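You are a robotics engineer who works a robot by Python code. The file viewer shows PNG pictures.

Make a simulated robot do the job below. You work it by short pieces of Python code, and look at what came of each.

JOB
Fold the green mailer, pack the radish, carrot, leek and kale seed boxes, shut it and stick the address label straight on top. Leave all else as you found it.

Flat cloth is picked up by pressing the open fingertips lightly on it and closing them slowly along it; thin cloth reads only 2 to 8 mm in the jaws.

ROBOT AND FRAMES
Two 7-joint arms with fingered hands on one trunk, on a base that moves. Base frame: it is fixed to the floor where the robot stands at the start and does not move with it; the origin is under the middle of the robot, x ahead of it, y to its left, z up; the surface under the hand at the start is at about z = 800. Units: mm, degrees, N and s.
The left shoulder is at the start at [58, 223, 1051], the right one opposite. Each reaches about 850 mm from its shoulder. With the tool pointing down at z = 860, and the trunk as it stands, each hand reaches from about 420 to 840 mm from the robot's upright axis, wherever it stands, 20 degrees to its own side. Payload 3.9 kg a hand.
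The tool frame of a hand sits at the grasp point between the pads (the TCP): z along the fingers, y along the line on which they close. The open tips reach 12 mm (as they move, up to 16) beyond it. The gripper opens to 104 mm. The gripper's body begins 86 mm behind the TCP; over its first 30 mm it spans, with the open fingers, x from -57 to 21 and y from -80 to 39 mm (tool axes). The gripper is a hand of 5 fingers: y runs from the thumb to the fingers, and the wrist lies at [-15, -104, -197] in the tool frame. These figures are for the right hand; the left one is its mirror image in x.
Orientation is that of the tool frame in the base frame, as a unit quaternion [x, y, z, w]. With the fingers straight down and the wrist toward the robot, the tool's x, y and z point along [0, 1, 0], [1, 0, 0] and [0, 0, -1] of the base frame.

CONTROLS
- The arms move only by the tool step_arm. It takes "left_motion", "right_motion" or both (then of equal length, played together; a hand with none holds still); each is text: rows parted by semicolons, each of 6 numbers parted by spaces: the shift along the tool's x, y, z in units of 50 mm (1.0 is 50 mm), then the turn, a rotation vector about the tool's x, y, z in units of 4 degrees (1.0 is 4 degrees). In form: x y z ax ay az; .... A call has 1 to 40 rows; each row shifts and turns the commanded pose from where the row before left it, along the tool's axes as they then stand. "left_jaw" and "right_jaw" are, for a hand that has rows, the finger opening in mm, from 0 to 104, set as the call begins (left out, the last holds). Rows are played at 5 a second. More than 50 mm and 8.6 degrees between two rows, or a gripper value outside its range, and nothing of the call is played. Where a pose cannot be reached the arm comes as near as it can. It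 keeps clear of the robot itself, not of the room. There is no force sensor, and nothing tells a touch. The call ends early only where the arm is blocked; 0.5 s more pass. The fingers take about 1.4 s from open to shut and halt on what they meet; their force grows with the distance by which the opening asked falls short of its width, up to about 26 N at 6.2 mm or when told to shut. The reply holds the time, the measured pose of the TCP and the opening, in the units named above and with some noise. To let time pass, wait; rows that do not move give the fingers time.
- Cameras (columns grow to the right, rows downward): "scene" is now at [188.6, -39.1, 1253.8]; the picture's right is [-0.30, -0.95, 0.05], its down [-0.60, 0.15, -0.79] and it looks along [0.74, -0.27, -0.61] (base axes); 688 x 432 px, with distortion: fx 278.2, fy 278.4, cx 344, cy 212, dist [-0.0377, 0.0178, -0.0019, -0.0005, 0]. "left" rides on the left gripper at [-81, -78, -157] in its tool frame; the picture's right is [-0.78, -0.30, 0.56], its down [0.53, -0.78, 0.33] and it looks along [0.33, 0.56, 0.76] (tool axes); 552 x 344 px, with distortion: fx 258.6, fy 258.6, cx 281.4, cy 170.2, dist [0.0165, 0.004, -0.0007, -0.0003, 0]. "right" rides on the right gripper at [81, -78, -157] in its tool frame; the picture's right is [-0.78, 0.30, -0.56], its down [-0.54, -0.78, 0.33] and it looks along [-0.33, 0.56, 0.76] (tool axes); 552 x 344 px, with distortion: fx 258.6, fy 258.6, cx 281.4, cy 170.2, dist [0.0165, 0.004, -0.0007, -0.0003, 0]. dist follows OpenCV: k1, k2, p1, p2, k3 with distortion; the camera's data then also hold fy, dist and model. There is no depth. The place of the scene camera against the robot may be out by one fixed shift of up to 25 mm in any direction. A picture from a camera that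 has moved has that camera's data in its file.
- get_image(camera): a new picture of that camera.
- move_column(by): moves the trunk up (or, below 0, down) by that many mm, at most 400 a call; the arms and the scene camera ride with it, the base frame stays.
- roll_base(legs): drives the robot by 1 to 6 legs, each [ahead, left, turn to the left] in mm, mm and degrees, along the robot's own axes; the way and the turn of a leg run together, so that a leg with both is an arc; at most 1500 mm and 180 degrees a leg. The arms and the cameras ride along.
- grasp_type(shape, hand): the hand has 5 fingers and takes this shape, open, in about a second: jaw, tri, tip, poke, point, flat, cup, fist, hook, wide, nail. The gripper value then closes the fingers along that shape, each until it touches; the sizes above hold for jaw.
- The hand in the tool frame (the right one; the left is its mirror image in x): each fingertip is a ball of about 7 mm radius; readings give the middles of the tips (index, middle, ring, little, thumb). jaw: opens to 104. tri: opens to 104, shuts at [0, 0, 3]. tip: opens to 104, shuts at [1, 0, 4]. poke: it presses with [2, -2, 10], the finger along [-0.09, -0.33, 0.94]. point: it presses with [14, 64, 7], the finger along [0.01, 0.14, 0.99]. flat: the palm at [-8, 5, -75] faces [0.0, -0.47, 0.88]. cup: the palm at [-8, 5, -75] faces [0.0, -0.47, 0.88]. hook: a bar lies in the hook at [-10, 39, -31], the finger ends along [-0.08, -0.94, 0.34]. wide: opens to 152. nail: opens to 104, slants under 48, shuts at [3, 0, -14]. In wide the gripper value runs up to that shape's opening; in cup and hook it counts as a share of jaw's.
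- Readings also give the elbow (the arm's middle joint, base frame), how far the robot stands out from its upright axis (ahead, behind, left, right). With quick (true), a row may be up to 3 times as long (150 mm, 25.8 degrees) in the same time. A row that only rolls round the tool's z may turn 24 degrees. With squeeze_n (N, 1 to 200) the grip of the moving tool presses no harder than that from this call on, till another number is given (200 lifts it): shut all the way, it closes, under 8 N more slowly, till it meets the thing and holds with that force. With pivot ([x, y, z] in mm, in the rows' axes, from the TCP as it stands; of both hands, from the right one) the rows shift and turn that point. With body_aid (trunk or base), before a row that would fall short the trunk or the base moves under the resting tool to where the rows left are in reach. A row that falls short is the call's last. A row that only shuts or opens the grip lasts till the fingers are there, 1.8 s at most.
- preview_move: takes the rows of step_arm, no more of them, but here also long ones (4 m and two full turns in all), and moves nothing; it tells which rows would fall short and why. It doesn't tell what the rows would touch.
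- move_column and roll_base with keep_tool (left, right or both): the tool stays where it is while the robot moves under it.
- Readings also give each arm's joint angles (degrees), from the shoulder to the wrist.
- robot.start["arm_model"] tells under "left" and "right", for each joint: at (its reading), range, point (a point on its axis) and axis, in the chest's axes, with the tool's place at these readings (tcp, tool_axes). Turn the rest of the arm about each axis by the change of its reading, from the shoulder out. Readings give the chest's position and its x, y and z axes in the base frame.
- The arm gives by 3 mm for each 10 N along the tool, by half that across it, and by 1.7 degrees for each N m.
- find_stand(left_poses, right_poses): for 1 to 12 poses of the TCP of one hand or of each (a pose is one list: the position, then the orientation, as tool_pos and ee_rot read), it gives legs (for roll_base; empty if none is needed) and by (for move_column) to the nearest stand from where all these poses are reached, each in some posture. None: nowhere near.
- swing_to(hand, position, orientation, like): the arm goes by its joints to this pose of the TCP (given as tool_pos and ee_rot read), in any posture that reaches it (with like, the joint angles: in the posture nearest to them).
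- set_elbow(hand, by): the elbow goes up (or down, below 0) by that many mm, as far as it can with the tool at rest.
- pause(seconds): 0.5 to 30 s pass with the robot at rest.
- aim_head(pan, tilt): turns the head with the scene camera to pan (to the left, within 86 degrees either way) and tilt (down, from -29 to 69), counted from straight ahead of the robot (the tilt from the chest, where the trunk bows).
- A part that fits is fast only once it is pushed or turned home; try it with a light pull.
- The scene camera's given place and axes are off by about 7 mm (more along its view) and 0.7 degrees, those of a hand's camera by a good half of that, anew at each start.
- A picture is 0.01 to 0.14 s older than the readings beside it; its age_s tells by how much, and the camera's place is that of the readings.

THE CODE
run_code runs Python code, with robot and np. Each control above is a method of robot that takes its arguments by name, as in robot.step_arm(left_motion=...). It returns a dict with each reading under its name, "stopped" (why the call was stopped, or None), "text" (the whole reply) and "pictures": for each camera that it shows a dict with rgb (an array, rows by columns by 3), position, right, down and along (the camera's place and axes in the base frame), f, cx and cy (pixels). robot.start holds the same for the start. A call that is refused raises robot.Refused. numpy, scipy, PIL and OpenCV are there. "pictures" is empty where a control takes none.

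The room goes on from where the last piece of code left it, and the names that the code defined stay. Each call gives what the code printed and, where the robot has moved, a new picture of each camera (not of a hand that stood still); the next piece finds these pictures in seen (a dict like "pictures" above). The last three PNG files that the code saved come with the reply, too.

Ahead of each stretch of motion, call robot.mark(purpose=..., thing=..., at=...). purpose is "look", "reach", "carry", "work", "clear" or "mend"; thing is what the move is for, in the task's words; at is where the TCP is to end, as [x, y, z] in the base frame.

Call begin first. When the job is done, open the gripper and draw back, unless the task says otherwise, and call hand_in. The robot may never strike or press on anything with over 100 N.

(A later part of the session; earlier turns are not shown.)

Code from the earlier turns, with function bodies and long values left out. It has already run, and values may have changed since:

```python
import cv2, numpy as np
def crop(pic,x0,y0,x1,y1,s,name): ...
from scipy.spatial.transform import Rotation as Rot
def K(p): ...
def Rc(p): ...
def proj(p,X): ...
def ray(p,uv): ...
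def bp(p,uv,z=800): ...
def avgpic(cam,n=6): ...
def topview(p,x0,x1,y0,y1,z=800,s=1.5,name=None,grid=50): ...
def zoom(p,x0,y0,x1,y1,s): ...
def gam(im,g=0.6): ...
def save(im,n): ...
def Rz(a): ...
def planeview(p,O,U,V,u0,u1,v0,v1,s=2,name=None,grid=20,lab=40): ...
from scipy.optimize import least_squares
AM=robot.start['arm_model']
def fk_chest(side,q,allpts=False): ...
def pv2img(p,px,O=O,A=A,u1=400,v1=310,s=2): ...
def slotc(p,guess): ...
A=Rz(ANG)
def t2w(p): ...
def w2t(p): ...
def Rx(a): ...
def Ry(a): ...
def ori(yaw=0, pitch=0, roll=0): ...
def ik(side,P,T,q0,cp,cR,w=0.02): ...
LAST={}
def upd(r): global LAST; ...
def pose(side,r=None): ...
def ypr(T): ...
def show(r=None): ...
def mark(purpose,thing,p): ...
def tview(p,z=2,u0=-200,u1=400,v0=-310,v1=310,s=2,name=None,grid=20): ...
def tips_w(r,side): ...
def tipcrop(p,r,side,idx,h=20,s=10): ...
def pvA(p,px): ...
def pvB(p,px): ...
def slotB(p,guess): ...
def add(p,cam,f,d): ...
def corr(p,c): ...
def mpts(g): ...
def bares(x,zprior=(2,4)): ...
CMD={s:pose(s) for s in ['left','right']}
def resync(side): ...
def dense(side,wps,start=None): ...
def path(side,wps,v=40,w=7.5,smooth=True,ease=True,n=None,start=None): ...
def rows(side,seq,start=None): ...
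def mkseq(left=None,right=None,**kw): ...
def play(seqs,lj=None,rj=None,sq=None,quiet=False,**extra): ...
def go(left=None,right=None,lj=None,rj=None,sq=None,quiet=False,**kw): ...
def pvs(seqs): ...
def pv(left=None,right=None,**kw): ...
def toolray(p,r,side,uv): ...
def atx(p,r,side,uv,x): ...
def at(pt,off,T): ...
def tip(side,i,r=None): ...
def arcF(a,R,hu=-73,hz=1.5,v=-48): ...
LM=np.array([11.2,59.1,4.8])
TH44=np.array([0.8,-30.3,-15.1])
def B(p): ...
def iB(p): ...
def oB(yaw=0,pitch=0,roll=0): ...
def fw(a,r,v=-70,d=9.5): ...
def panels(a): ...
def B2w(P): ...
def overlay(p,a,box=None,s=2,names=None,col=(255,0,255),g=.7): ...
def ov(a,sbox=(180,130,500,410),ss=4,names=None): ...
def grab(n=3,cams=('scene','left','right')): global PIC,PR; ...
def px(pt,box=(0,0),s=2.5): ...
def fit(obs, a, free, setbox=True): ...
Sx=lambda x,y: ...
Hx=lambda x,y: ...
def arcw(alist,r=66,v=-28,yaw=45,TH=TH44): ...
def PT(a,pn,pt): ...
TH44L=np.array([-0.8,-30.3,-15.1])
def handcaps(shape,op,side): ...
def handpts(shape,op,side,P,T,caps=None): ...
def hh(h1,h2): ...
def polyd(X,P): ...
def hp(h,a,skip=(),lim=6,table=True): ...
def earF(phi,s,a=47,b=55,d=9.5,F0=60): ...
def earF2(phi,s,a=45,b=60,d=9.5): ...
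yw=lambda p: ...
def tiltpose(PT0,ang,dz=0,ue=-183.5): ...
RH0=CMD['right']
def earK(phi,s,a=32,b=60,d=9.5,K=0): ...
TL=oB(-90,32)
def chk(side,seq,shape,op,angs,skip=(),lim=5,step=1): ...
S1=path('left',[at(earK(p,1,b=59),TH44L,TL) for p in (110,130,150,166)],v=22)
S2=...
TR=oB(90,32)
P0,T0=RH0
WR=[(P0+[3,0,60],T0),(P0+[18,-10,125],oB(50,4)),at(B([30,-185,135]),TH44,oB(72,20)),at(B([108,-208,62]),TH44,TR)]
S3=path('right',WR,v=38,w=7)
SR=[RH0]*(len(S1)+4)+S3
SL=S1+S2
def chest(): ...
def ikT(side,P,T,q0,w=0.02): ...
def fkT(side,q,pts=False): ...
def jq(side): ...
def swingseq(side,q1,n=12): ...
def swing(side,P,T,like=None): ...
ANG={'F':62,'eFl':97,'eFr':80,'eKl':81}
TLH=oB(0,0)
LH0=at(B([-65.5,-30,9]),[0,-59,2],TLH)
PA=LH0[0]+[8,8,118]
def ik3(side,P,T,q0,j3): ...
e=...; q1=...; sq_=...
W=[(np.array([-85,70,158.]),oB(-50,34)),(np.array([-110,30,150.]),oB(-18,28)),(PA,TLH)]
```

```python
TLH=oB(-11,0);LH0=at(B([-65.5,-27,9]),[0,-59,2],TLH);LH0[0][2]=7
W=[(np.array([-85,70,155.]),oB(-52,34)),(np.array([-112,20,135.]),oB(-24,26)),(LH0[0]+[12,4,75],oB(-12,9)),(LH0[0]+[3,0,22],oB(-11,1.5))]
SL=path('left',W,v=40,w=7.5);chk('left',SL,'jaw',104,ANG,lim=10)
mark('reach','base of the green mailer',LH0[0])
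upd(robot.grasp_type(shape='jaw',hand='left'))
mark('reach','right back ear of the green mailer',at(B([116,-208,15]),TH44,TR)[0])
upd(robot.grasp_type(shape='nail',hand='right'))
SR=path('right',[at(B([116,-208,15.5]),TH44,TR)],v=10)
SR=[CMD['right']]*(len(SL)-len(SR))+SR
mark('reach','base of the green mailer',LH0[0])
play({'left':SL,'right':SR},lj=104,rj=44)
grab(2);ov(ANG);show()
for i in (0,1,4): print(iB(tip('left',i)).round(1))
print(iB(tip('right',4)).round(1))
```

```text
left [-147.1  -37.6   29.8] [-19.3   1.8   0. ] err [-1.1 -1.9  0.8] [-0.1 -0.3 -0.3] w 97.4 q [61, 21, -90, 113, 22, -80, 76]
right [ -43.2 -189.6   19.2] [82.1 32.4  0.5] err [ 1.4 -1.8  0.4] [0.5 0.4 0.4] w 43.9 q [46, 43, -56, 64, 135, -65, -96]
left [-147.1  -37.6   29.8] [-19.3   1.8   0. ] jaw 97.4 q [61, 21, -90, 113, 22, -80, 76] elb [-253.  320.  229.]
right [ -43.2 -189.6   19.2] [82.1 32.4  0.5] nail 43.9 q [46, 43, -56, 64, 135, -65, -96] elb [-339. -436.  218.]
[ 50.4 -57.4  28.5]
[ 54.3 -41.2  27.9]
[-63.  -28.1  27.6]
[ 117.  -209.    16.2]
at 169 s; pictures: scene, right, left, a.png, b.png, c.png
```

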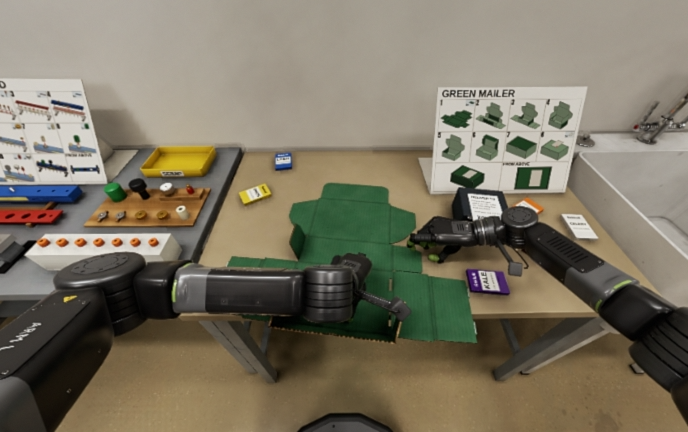

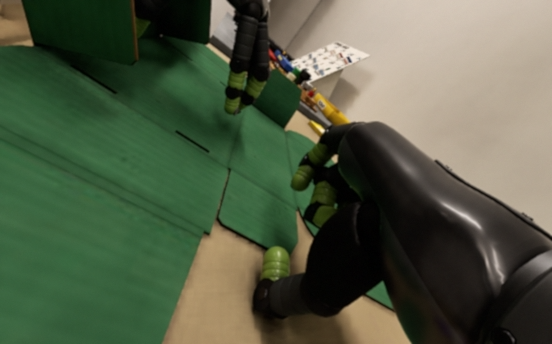

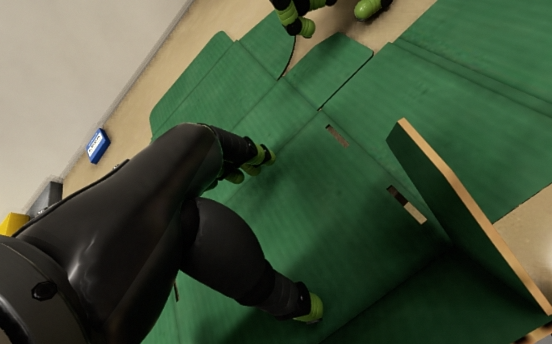

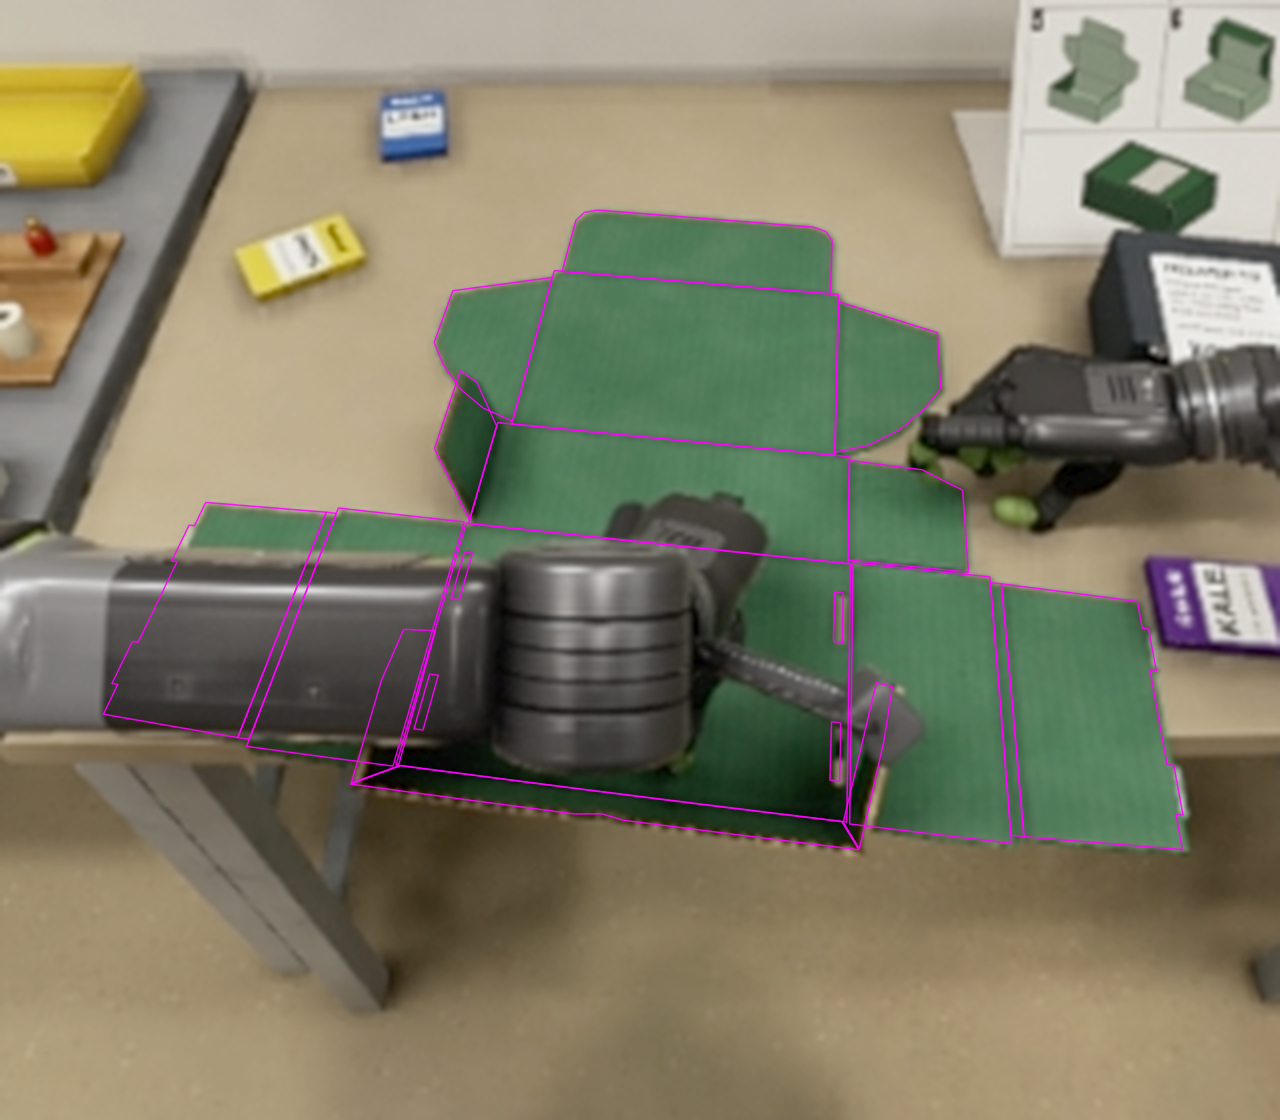

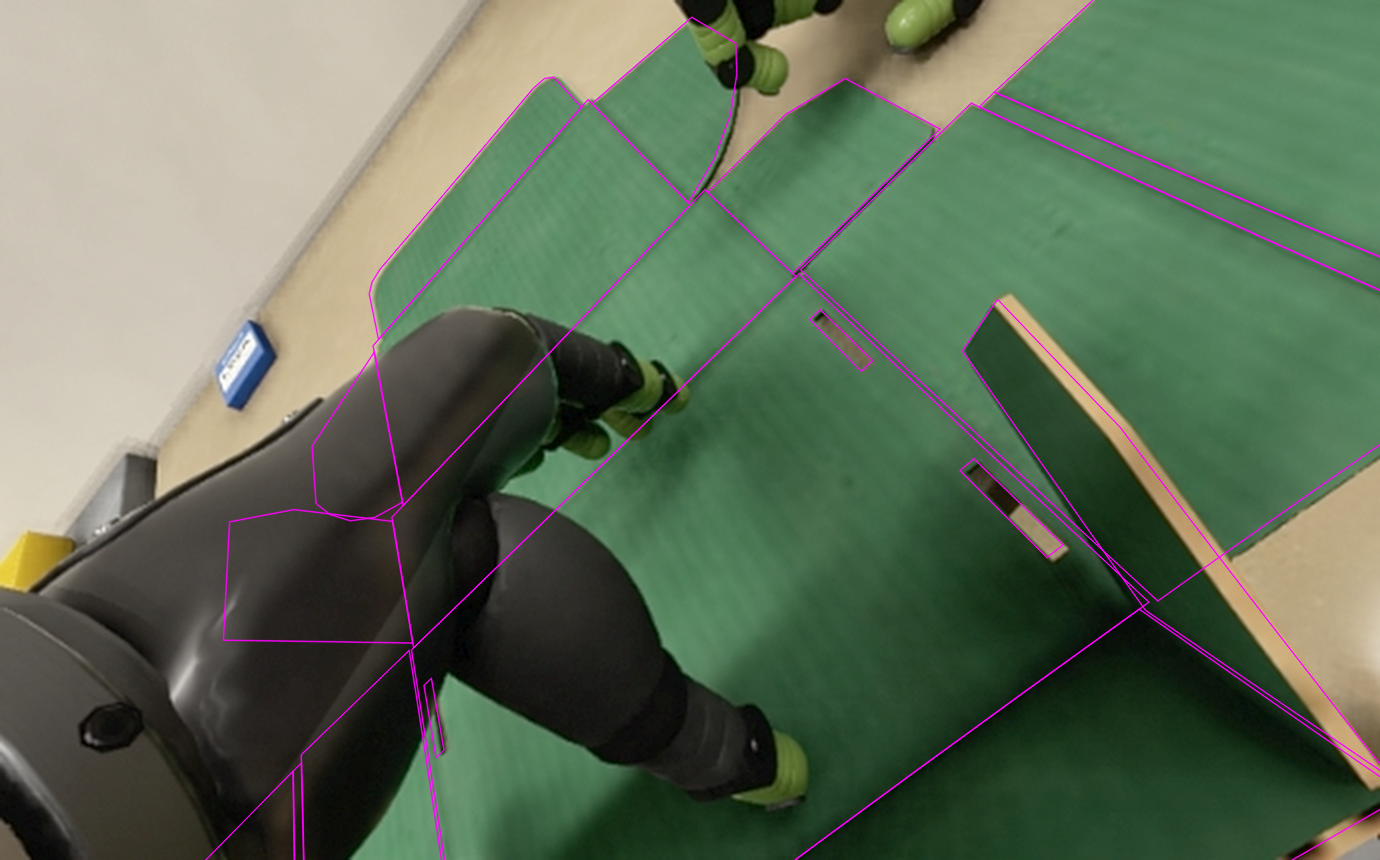

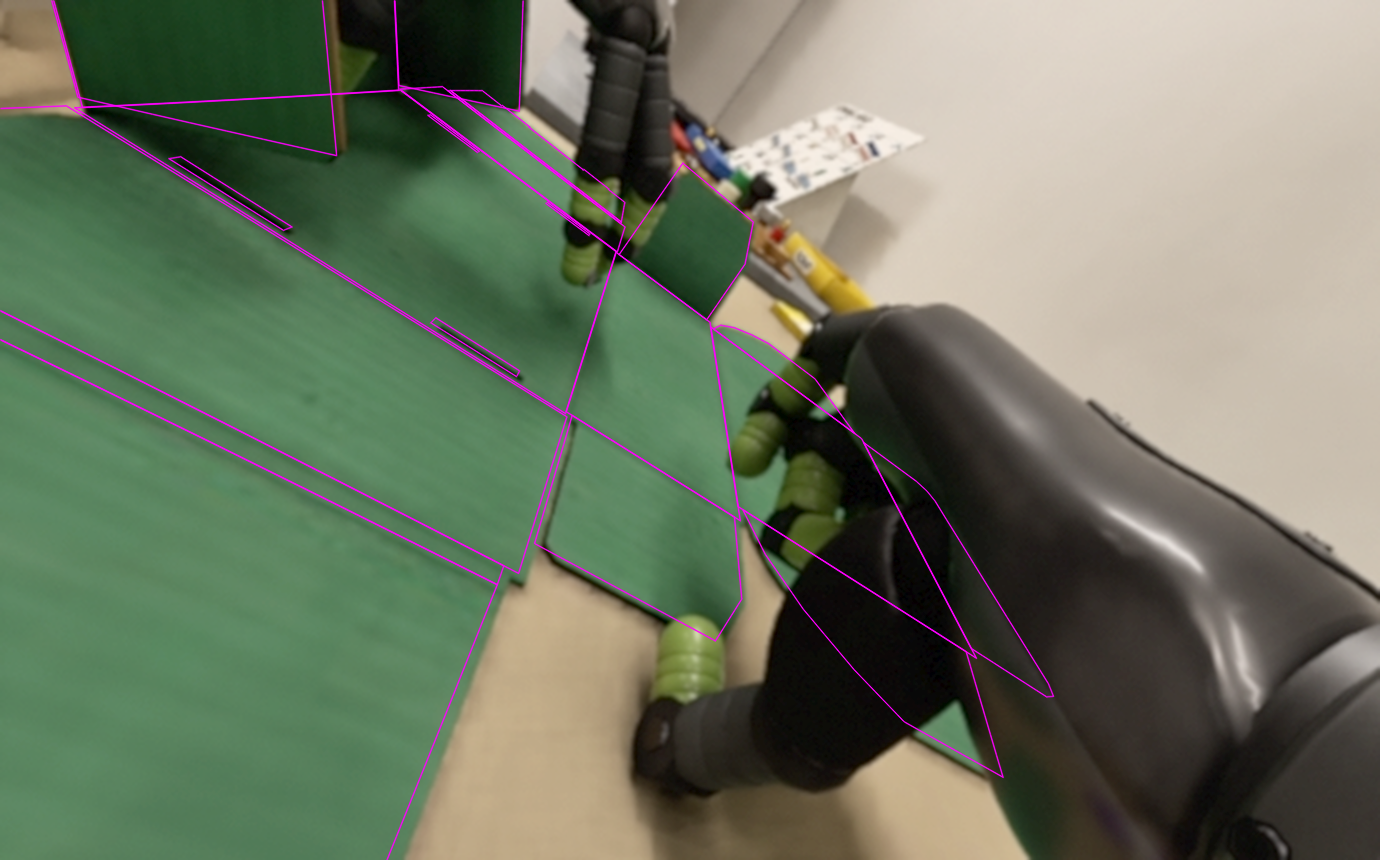

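```python
LT=tiltpose(LH0,14,5)
print(LT[0]+LT[1]@np.array([0,-59,2]),LT[0]+LT[1]@np.array(LM))
mark('work','base of the green mailer',LT[0])
go([(LT[0]+[0,0,7],oB(-11,9.5)@np.eye(3)),LT],v=6,w=3.5)
grab(2);ov(dict(ANG,tilt=12,tu=-35))
for i in (0,1,4): print(tip('left',i).round(1))
```

```text
[-205.15973681  -16.54456411    4.73738241] [-92.58713405 -44.36859797  29.91916647]
left [-151.9  -37.2   23.9] [-19.8  13.2   4.4] err [-0.4 -1.5  3.7] [-0.2  0.1 -0.4] w 97.4 q [58, 21, -97, 116, 3, -84, 82]
[-99.9 -62.3  33.7]
[-93.8 -46.8  34.5]
[-205.7  -16.4    9.2]
at 174 s; pictures: scene, left, a.png, b.png, c.png
```

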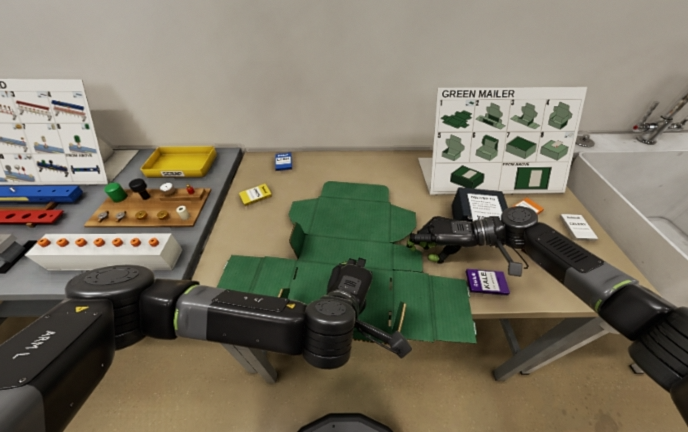

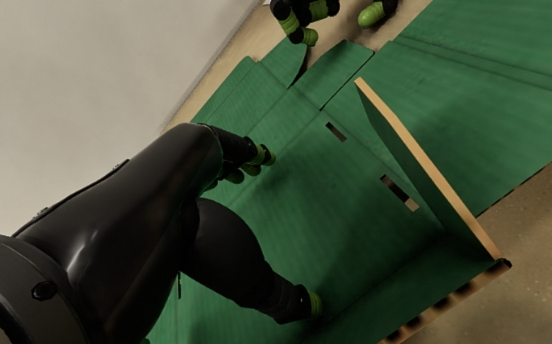

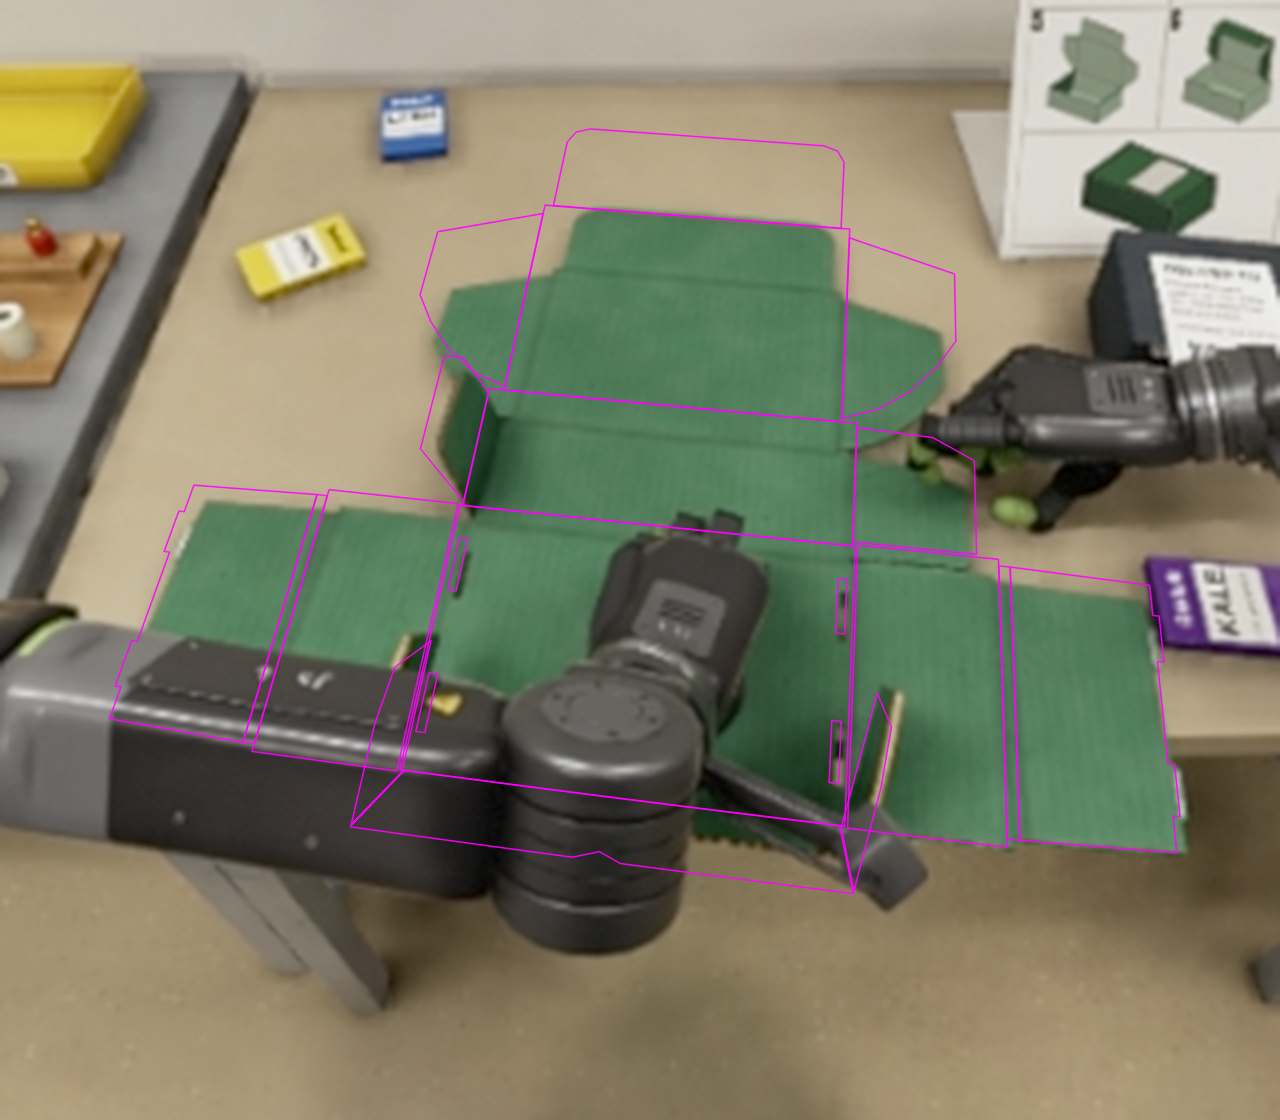

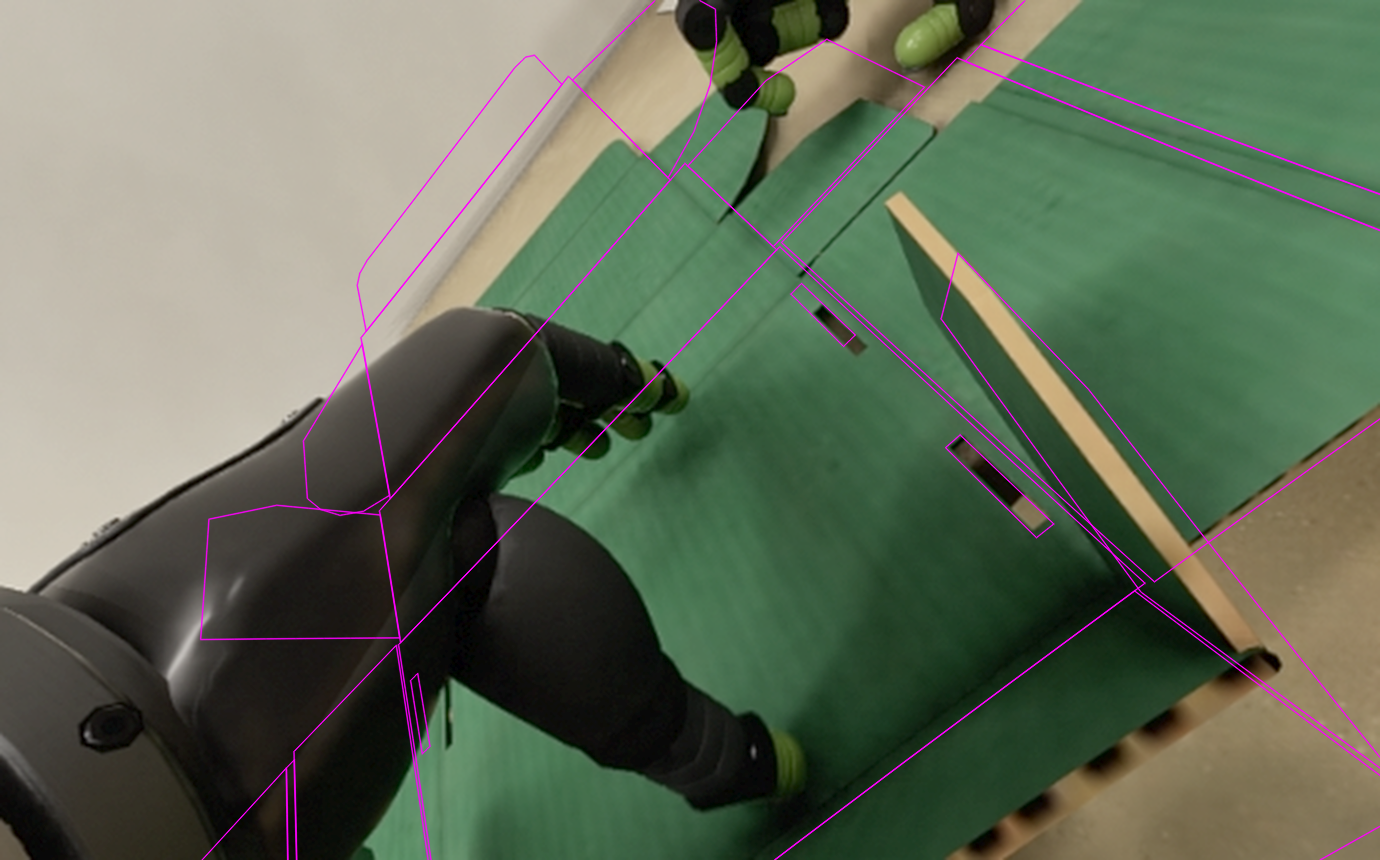

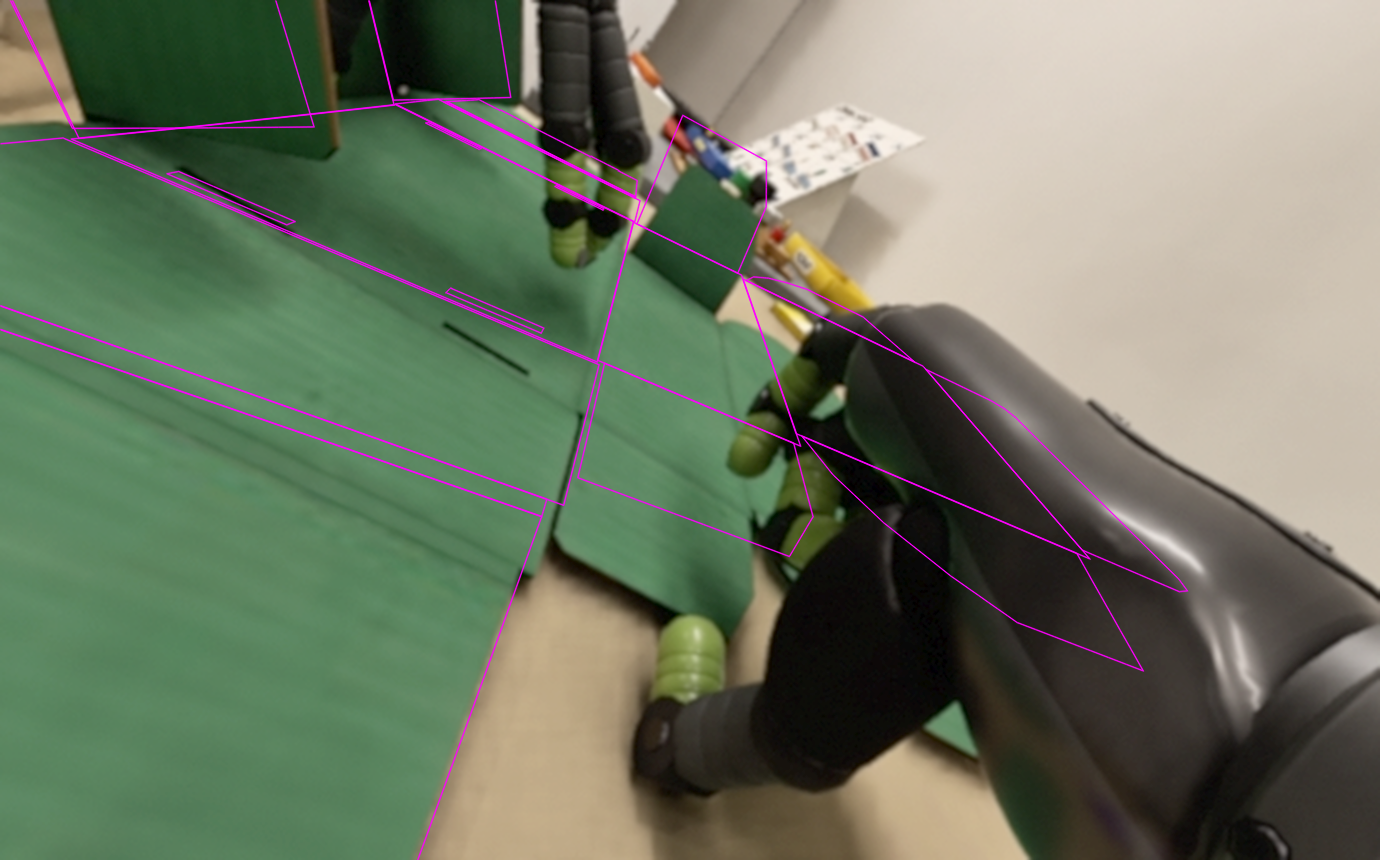

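```python
LT=(LT[0]+[-.5,0,-4.2],LT[1])
go([LT],v=2.2)
grab(2);ov(dict(ANG,tilt=12,tu=-35))
for i in (0,1,4): print(tip('left',i).round(1))
```

```text
left [-152.8  -35.7   20.4] [-19.9  12.7   4.4] err [-0.8  0.   4.4] [ 0.   0.6 -0.4] w 94.9 q [58, 21, -97, 116, 3, -84, 82]
[-100.7  -60.9   29.7]
[-94.7 -45.4  30.5]
[-204.9  -16.3    6.9]
at 181 s; pictures: scene, left, a.png, b.png, c.png
```

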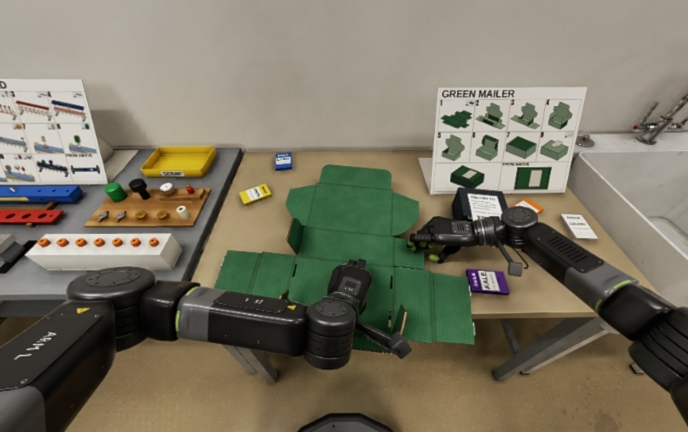

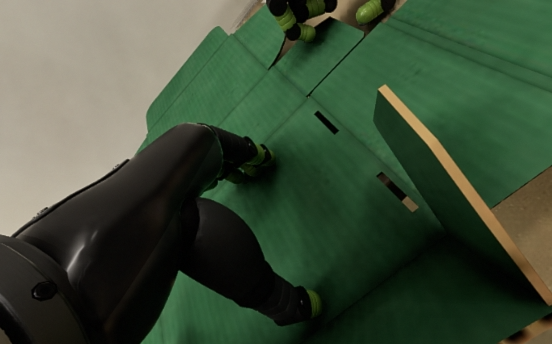

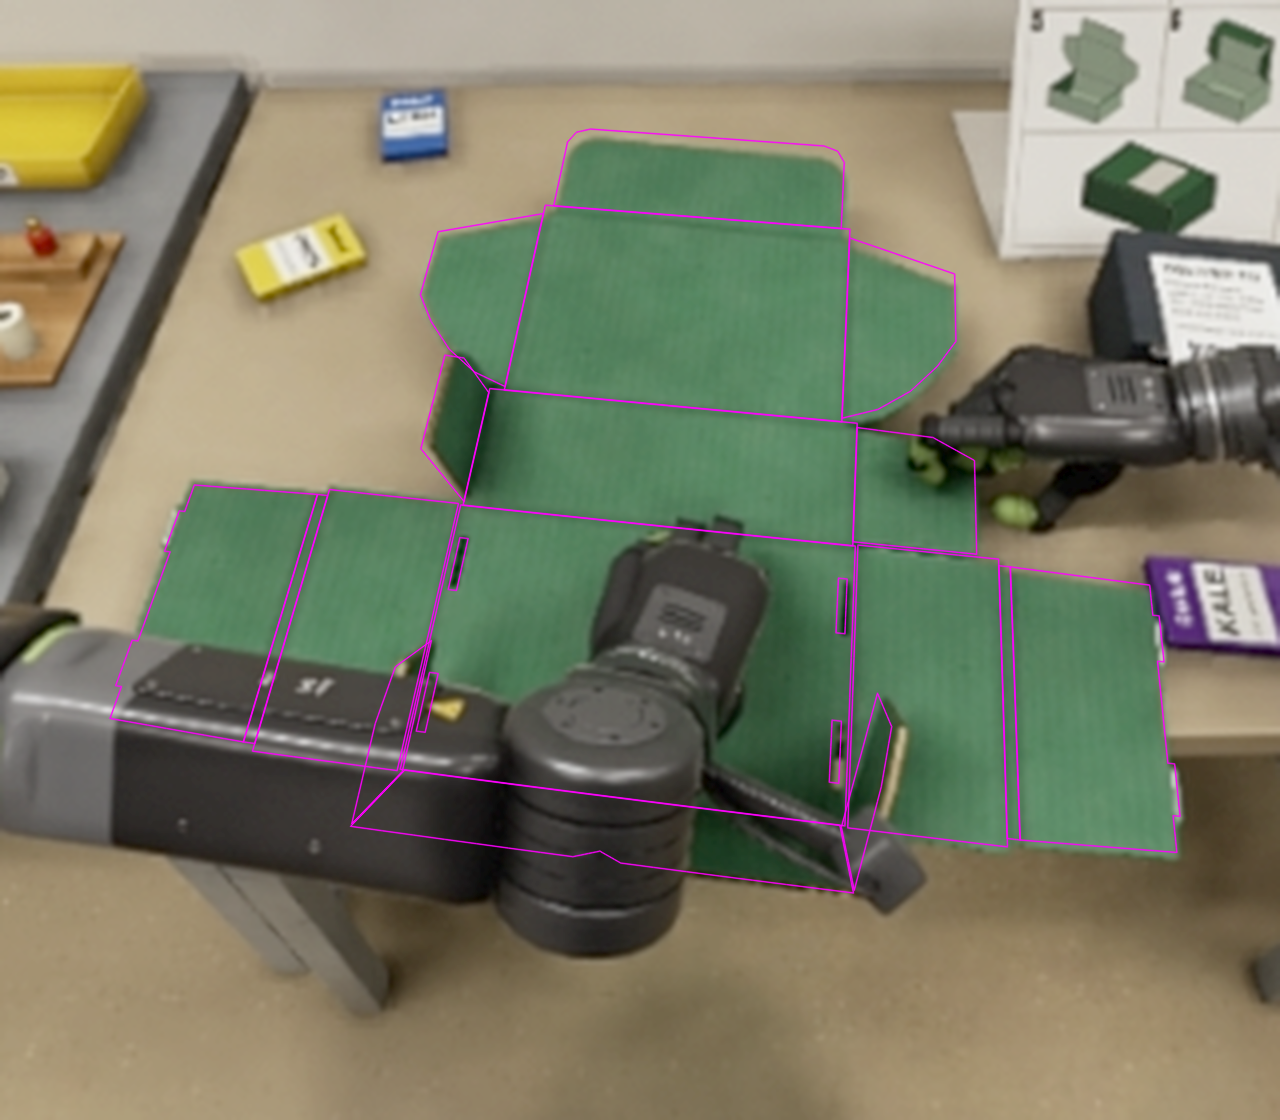

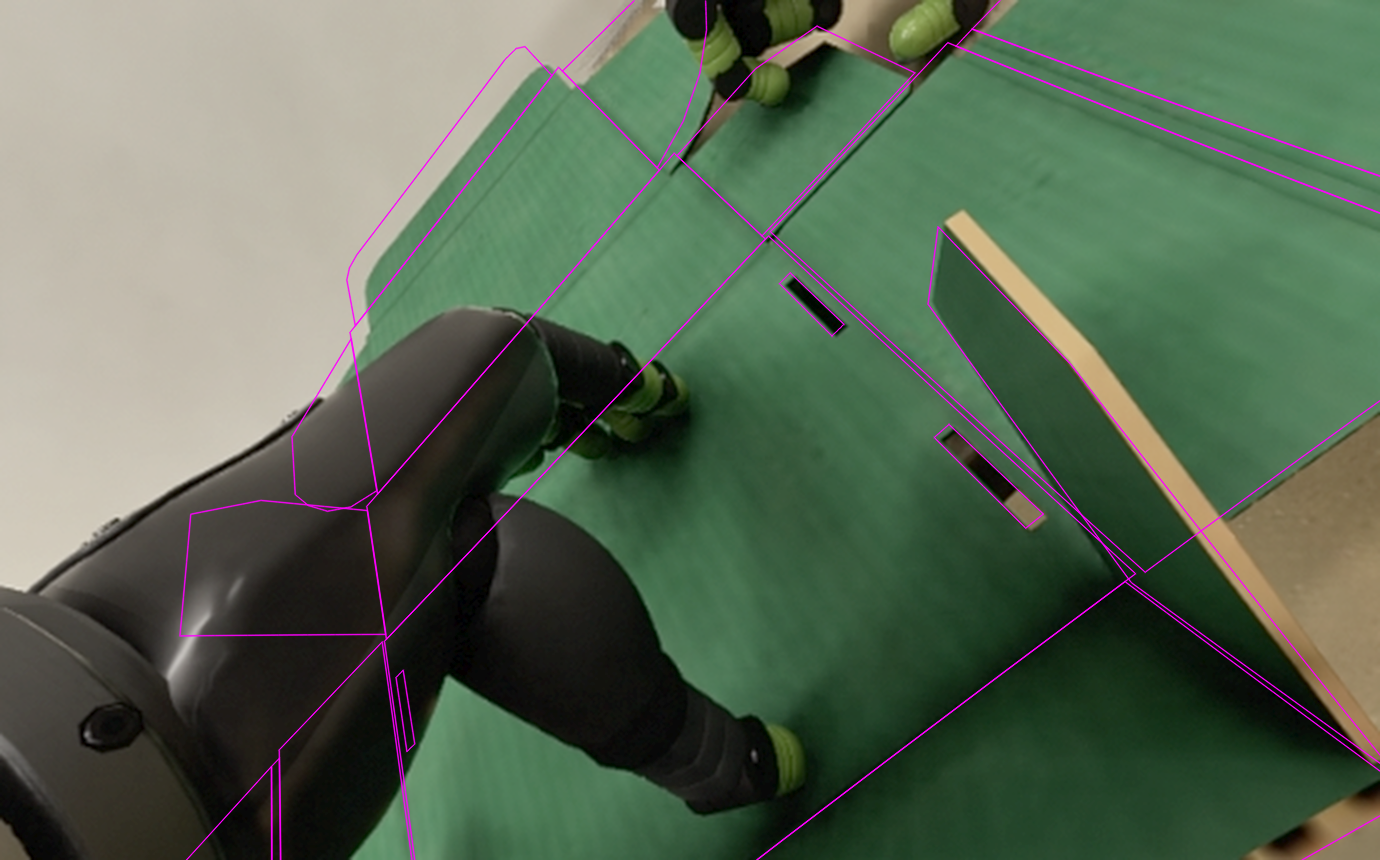

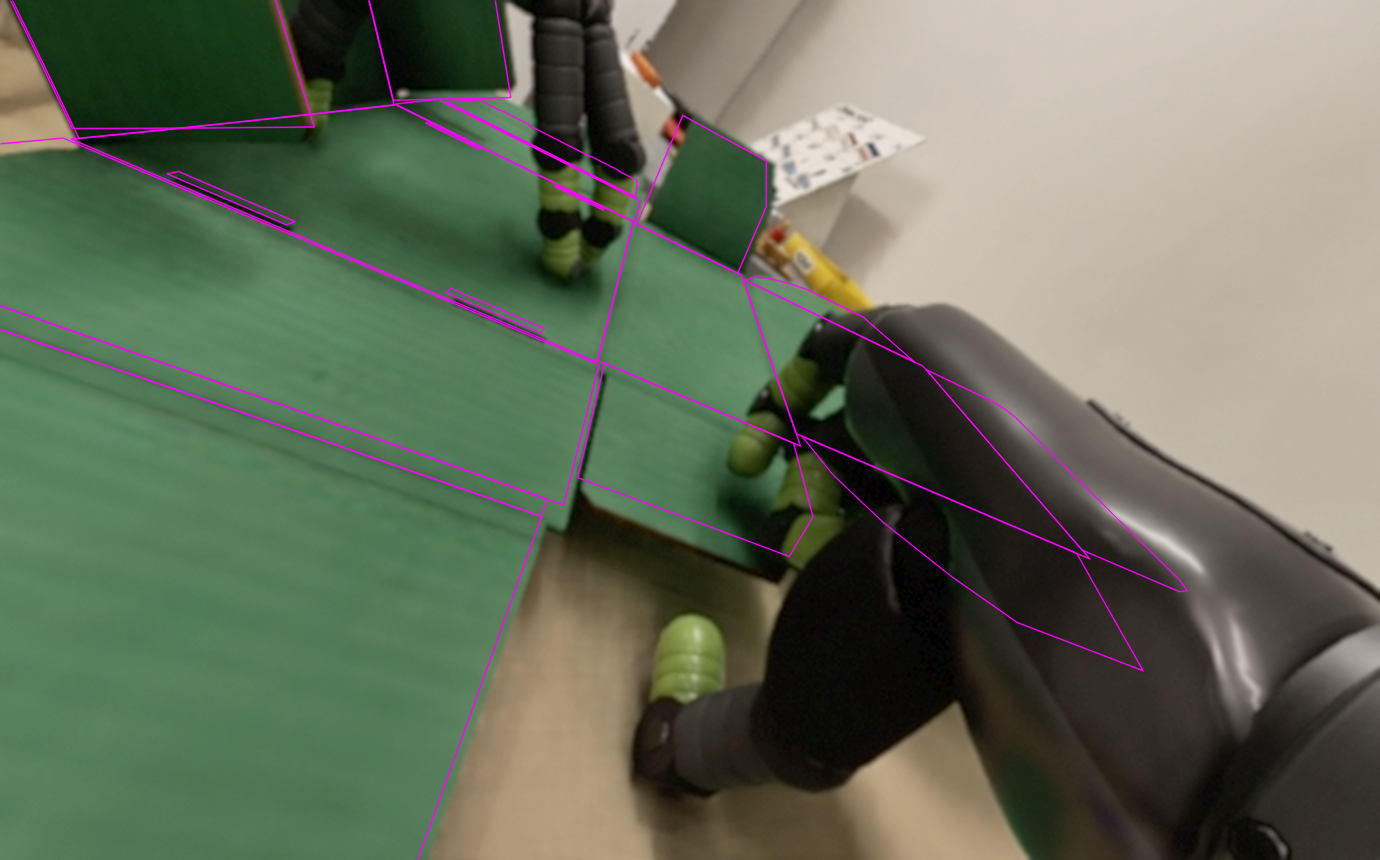

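```python
S1=path('right',[at(B([116,-175,15]),TH44,TR)],v=14,n=3)
W=[at(earK(p,-1,a=36,b=59),TH44,TR) for p in (35,50,70,90)]
S2=path('right',W,v=18,start=S1[-1])
SR=S1+[S1[-1]]*2+S2
SL=[LT]*2+path('left',[tiltpose(LH0,7,1.5),LH0],n=4,v=8,w=4.5)
mark('work','right back ear of the green mailer',W[-1][0])
play({'left':SL,'right':SR})
grab(2);ANG={'F':62,'eFl':97,'eFr':80,'eKl':81,'eKr':90};ov(ANG)
```

```text
left [-149.7  -36.3   13.7] [-19.    1.1   0.1] err [-0.8 -0.5  6.7] [-0.3 -1.1 -0. ] w 103.2 q [60, 21, -92, 112, 21, -78, 77]
right [ -37.1 -107.2   62. ] [82.1 32.2  0.2] err [-0.4 -1.2 -1.8] [0.3 0.2 0.2] w 43.9 q [50, 40, -59, 74, 130, -54, -84]
at 184 s; pictures: scene, right, left, a.png, b.png, c.png
```

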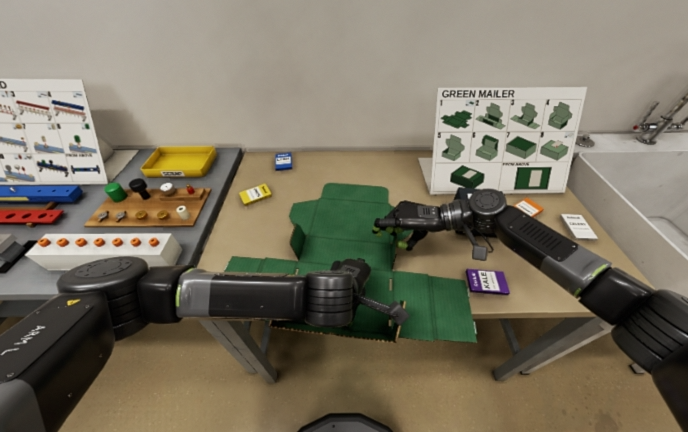

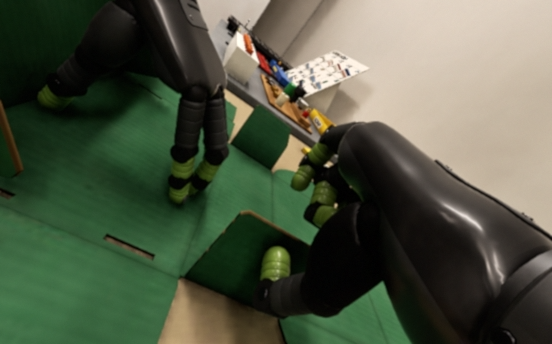

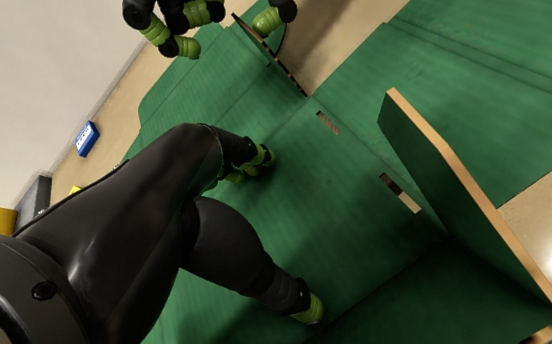

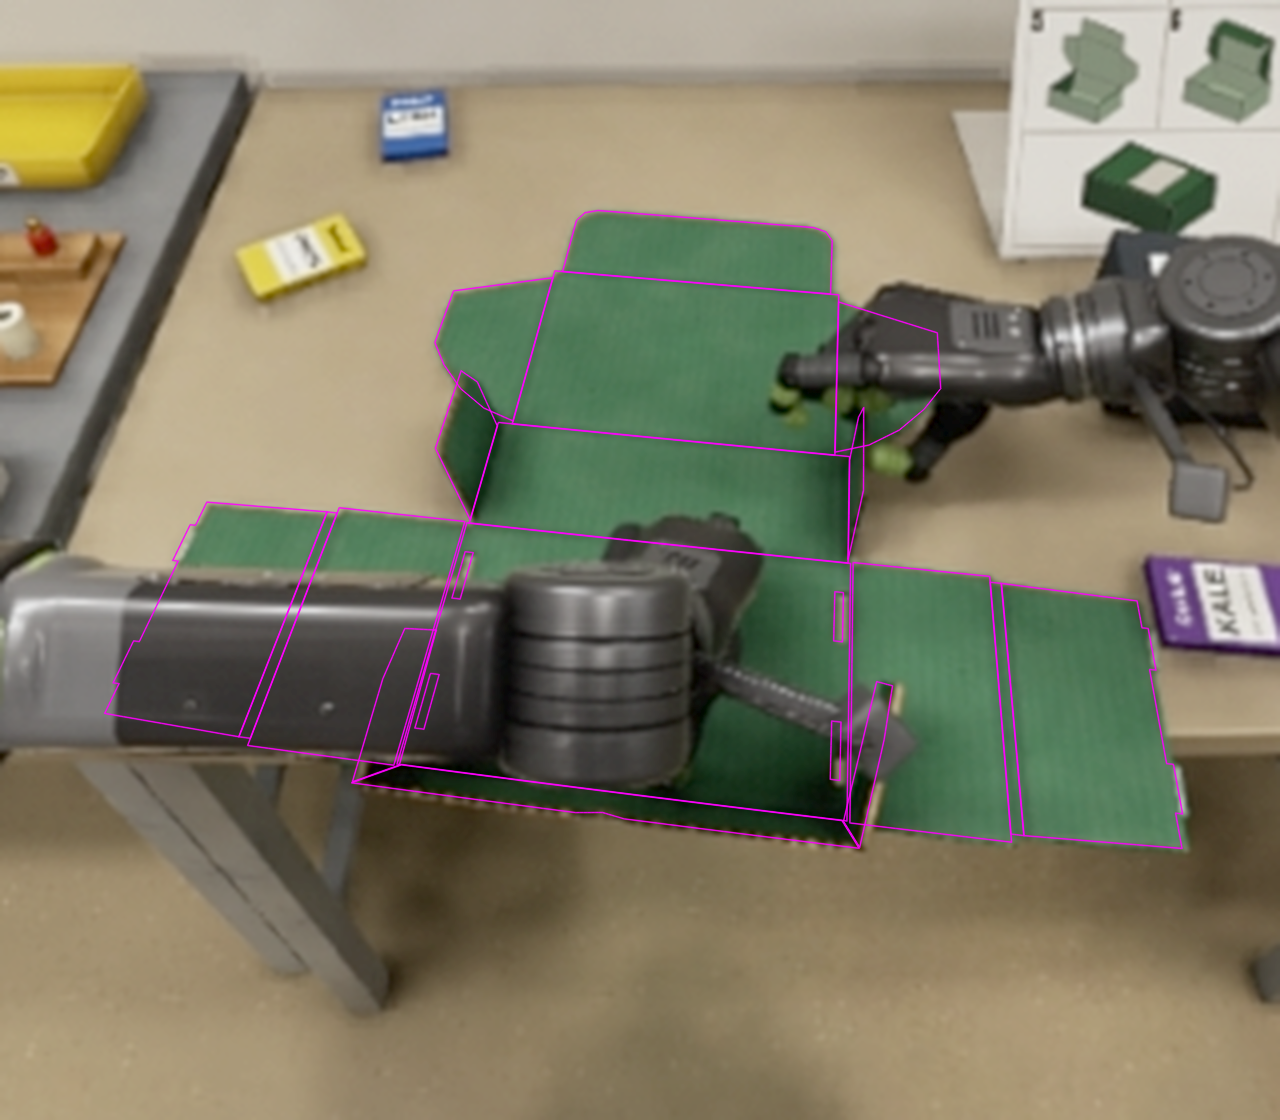

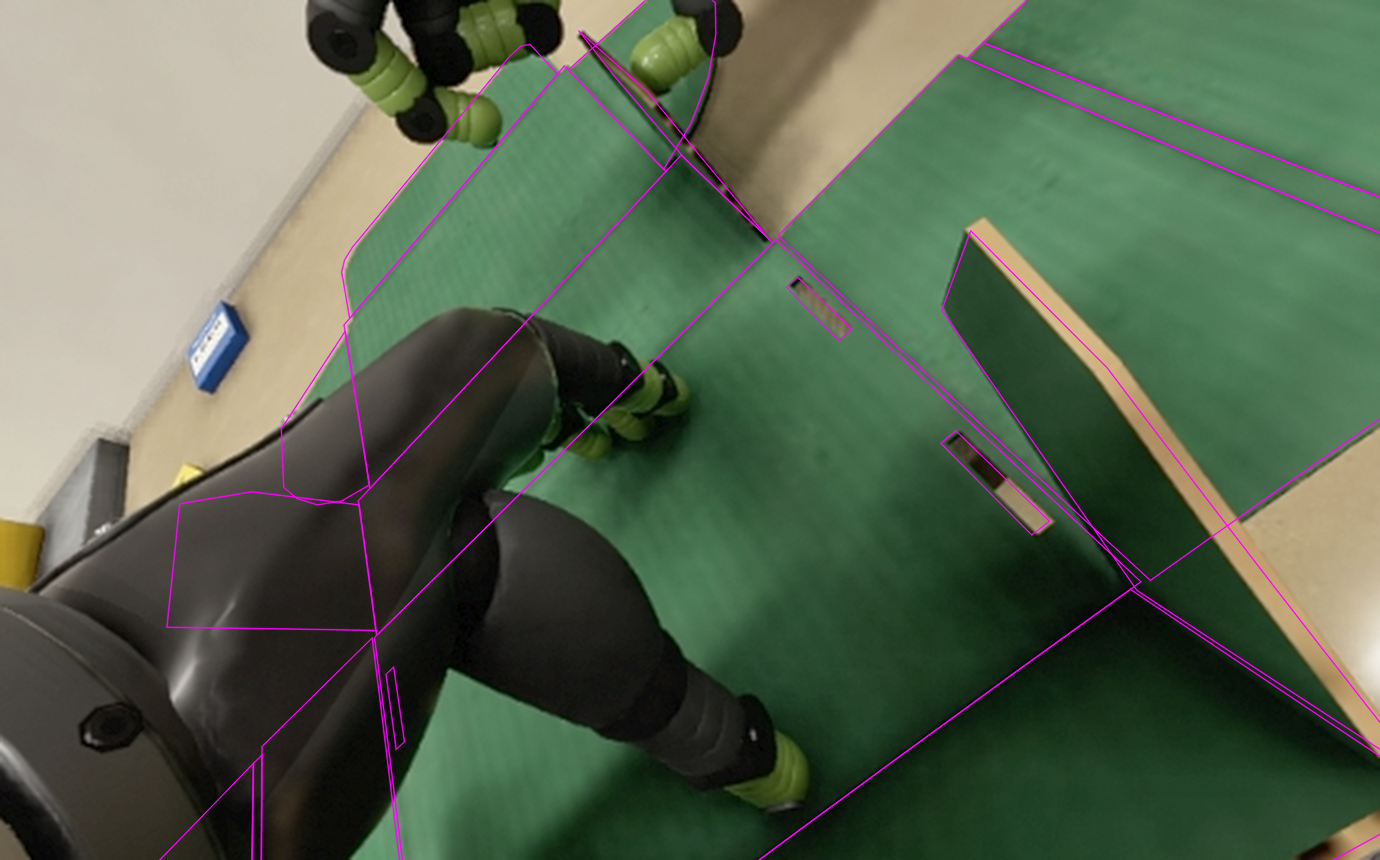

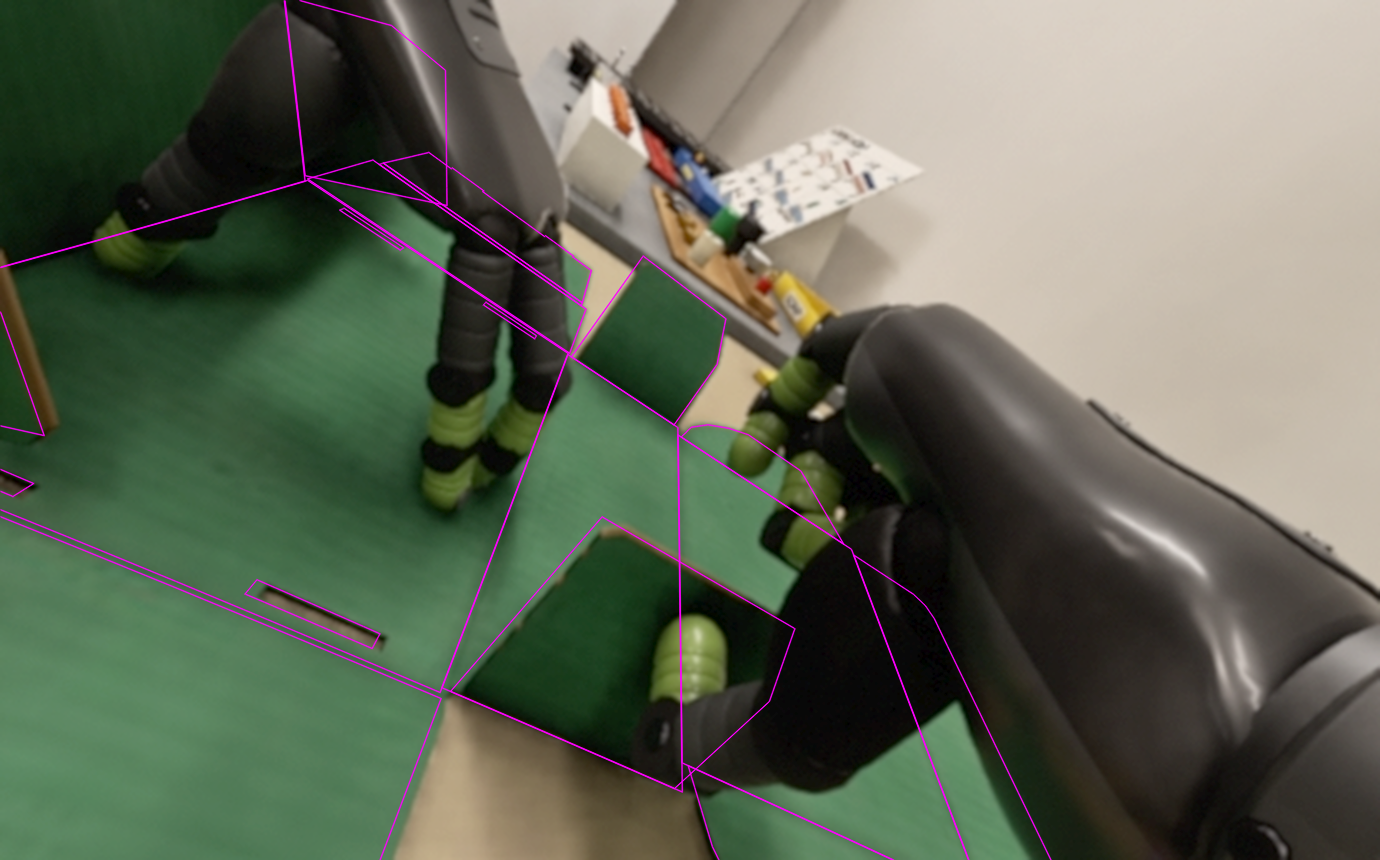

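```python
def sideP(phi,s,u=-42,r=148,d=9.5):
    a=np.radians(phi);return B([u,s*(119.5+r*np.cos(a)+d*np.sin(a)),1.5+r*np.sin(a)-d*np.cos(a)])
S1=path('right',[at(earK(p,-1,a=36,b=59),TH44,TR) for p in (110,130,150,167)],v=22)
W2=[at(earK(p,-1,a=36,b=59),TH44,TR) for p in (150,125,100,82)]+[at(B([95,-165,65]),TH44,TR),at(B([0,-285,52]),TH44,TR),at(B([-42,-309,20]),TH44,TR),at(B([-44,-309,-14]),TH44,TR)]
S2=path('right',W2,v=38,start=S1[-1])
hl=handpts('jaw',104,'left',*pose('left'))
chk('right',S2[5:],'nail',44,dict(ANG,eKr=80),lim=8)
print([hh(hl,handpts('nail',44,'right',*p))[0] for p in S1])
for p in (-2,20,45,70,90,100):
    P,T=at(sideP(p,-1),TH44,TR);h=handpts('nail',44,'right',P,T);a=dict(ANG,Sr=p)
    print(p,P.round(),hp(h,a,lim=8),hh(hl,h),hp(hl,a,lim=15,table=False,skip=('idxT','thT','midT','ringT')))
pvs({'right':S1+S2})
```

```text
6 [ -43. -275.  -11.] {('idxT', 'Ir'): 7}
[71, 68, 59, 52, 47, 45]
-2 [-209. -224.  -10.] {('th', 'Ir'): -2, ('thT', 'Ir'): 0} (145, 'cam', 'idx') {}
20 [-209. -219.   46.] {('th', 'Ir'): 6, ('thT', 'Ir'): 0} (108, 'cam', 'idx') {}
45 [-204. -188.  103.] {('thT', 'Ir'): 0} (66, 'cam', 'idx') {}
70 [-197. -137.  141.] {('thT', 'Ir'): 0} (37, 'cam', 'idx') {}
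90 [-190.  -88.  153.] {('thT', 'Ir'): 0} (36, 'flange', 'idxT') {}
100 [-187.  -62.  152.] {('thT', 'Ir'): 0} (14, 'flange', 'idxT') {}
18 rows: every row is in reach
right fingertips at the last pose, as now bent (base frame): [[344.0, -251.0, 816.0], [333.0, -297.0, 827.0], [344.0, -311.0, 833.0], [352.0, -319.0, 837.0], [322.0, -297.0, 786.0]]
at 184 s; pictures: scene
```

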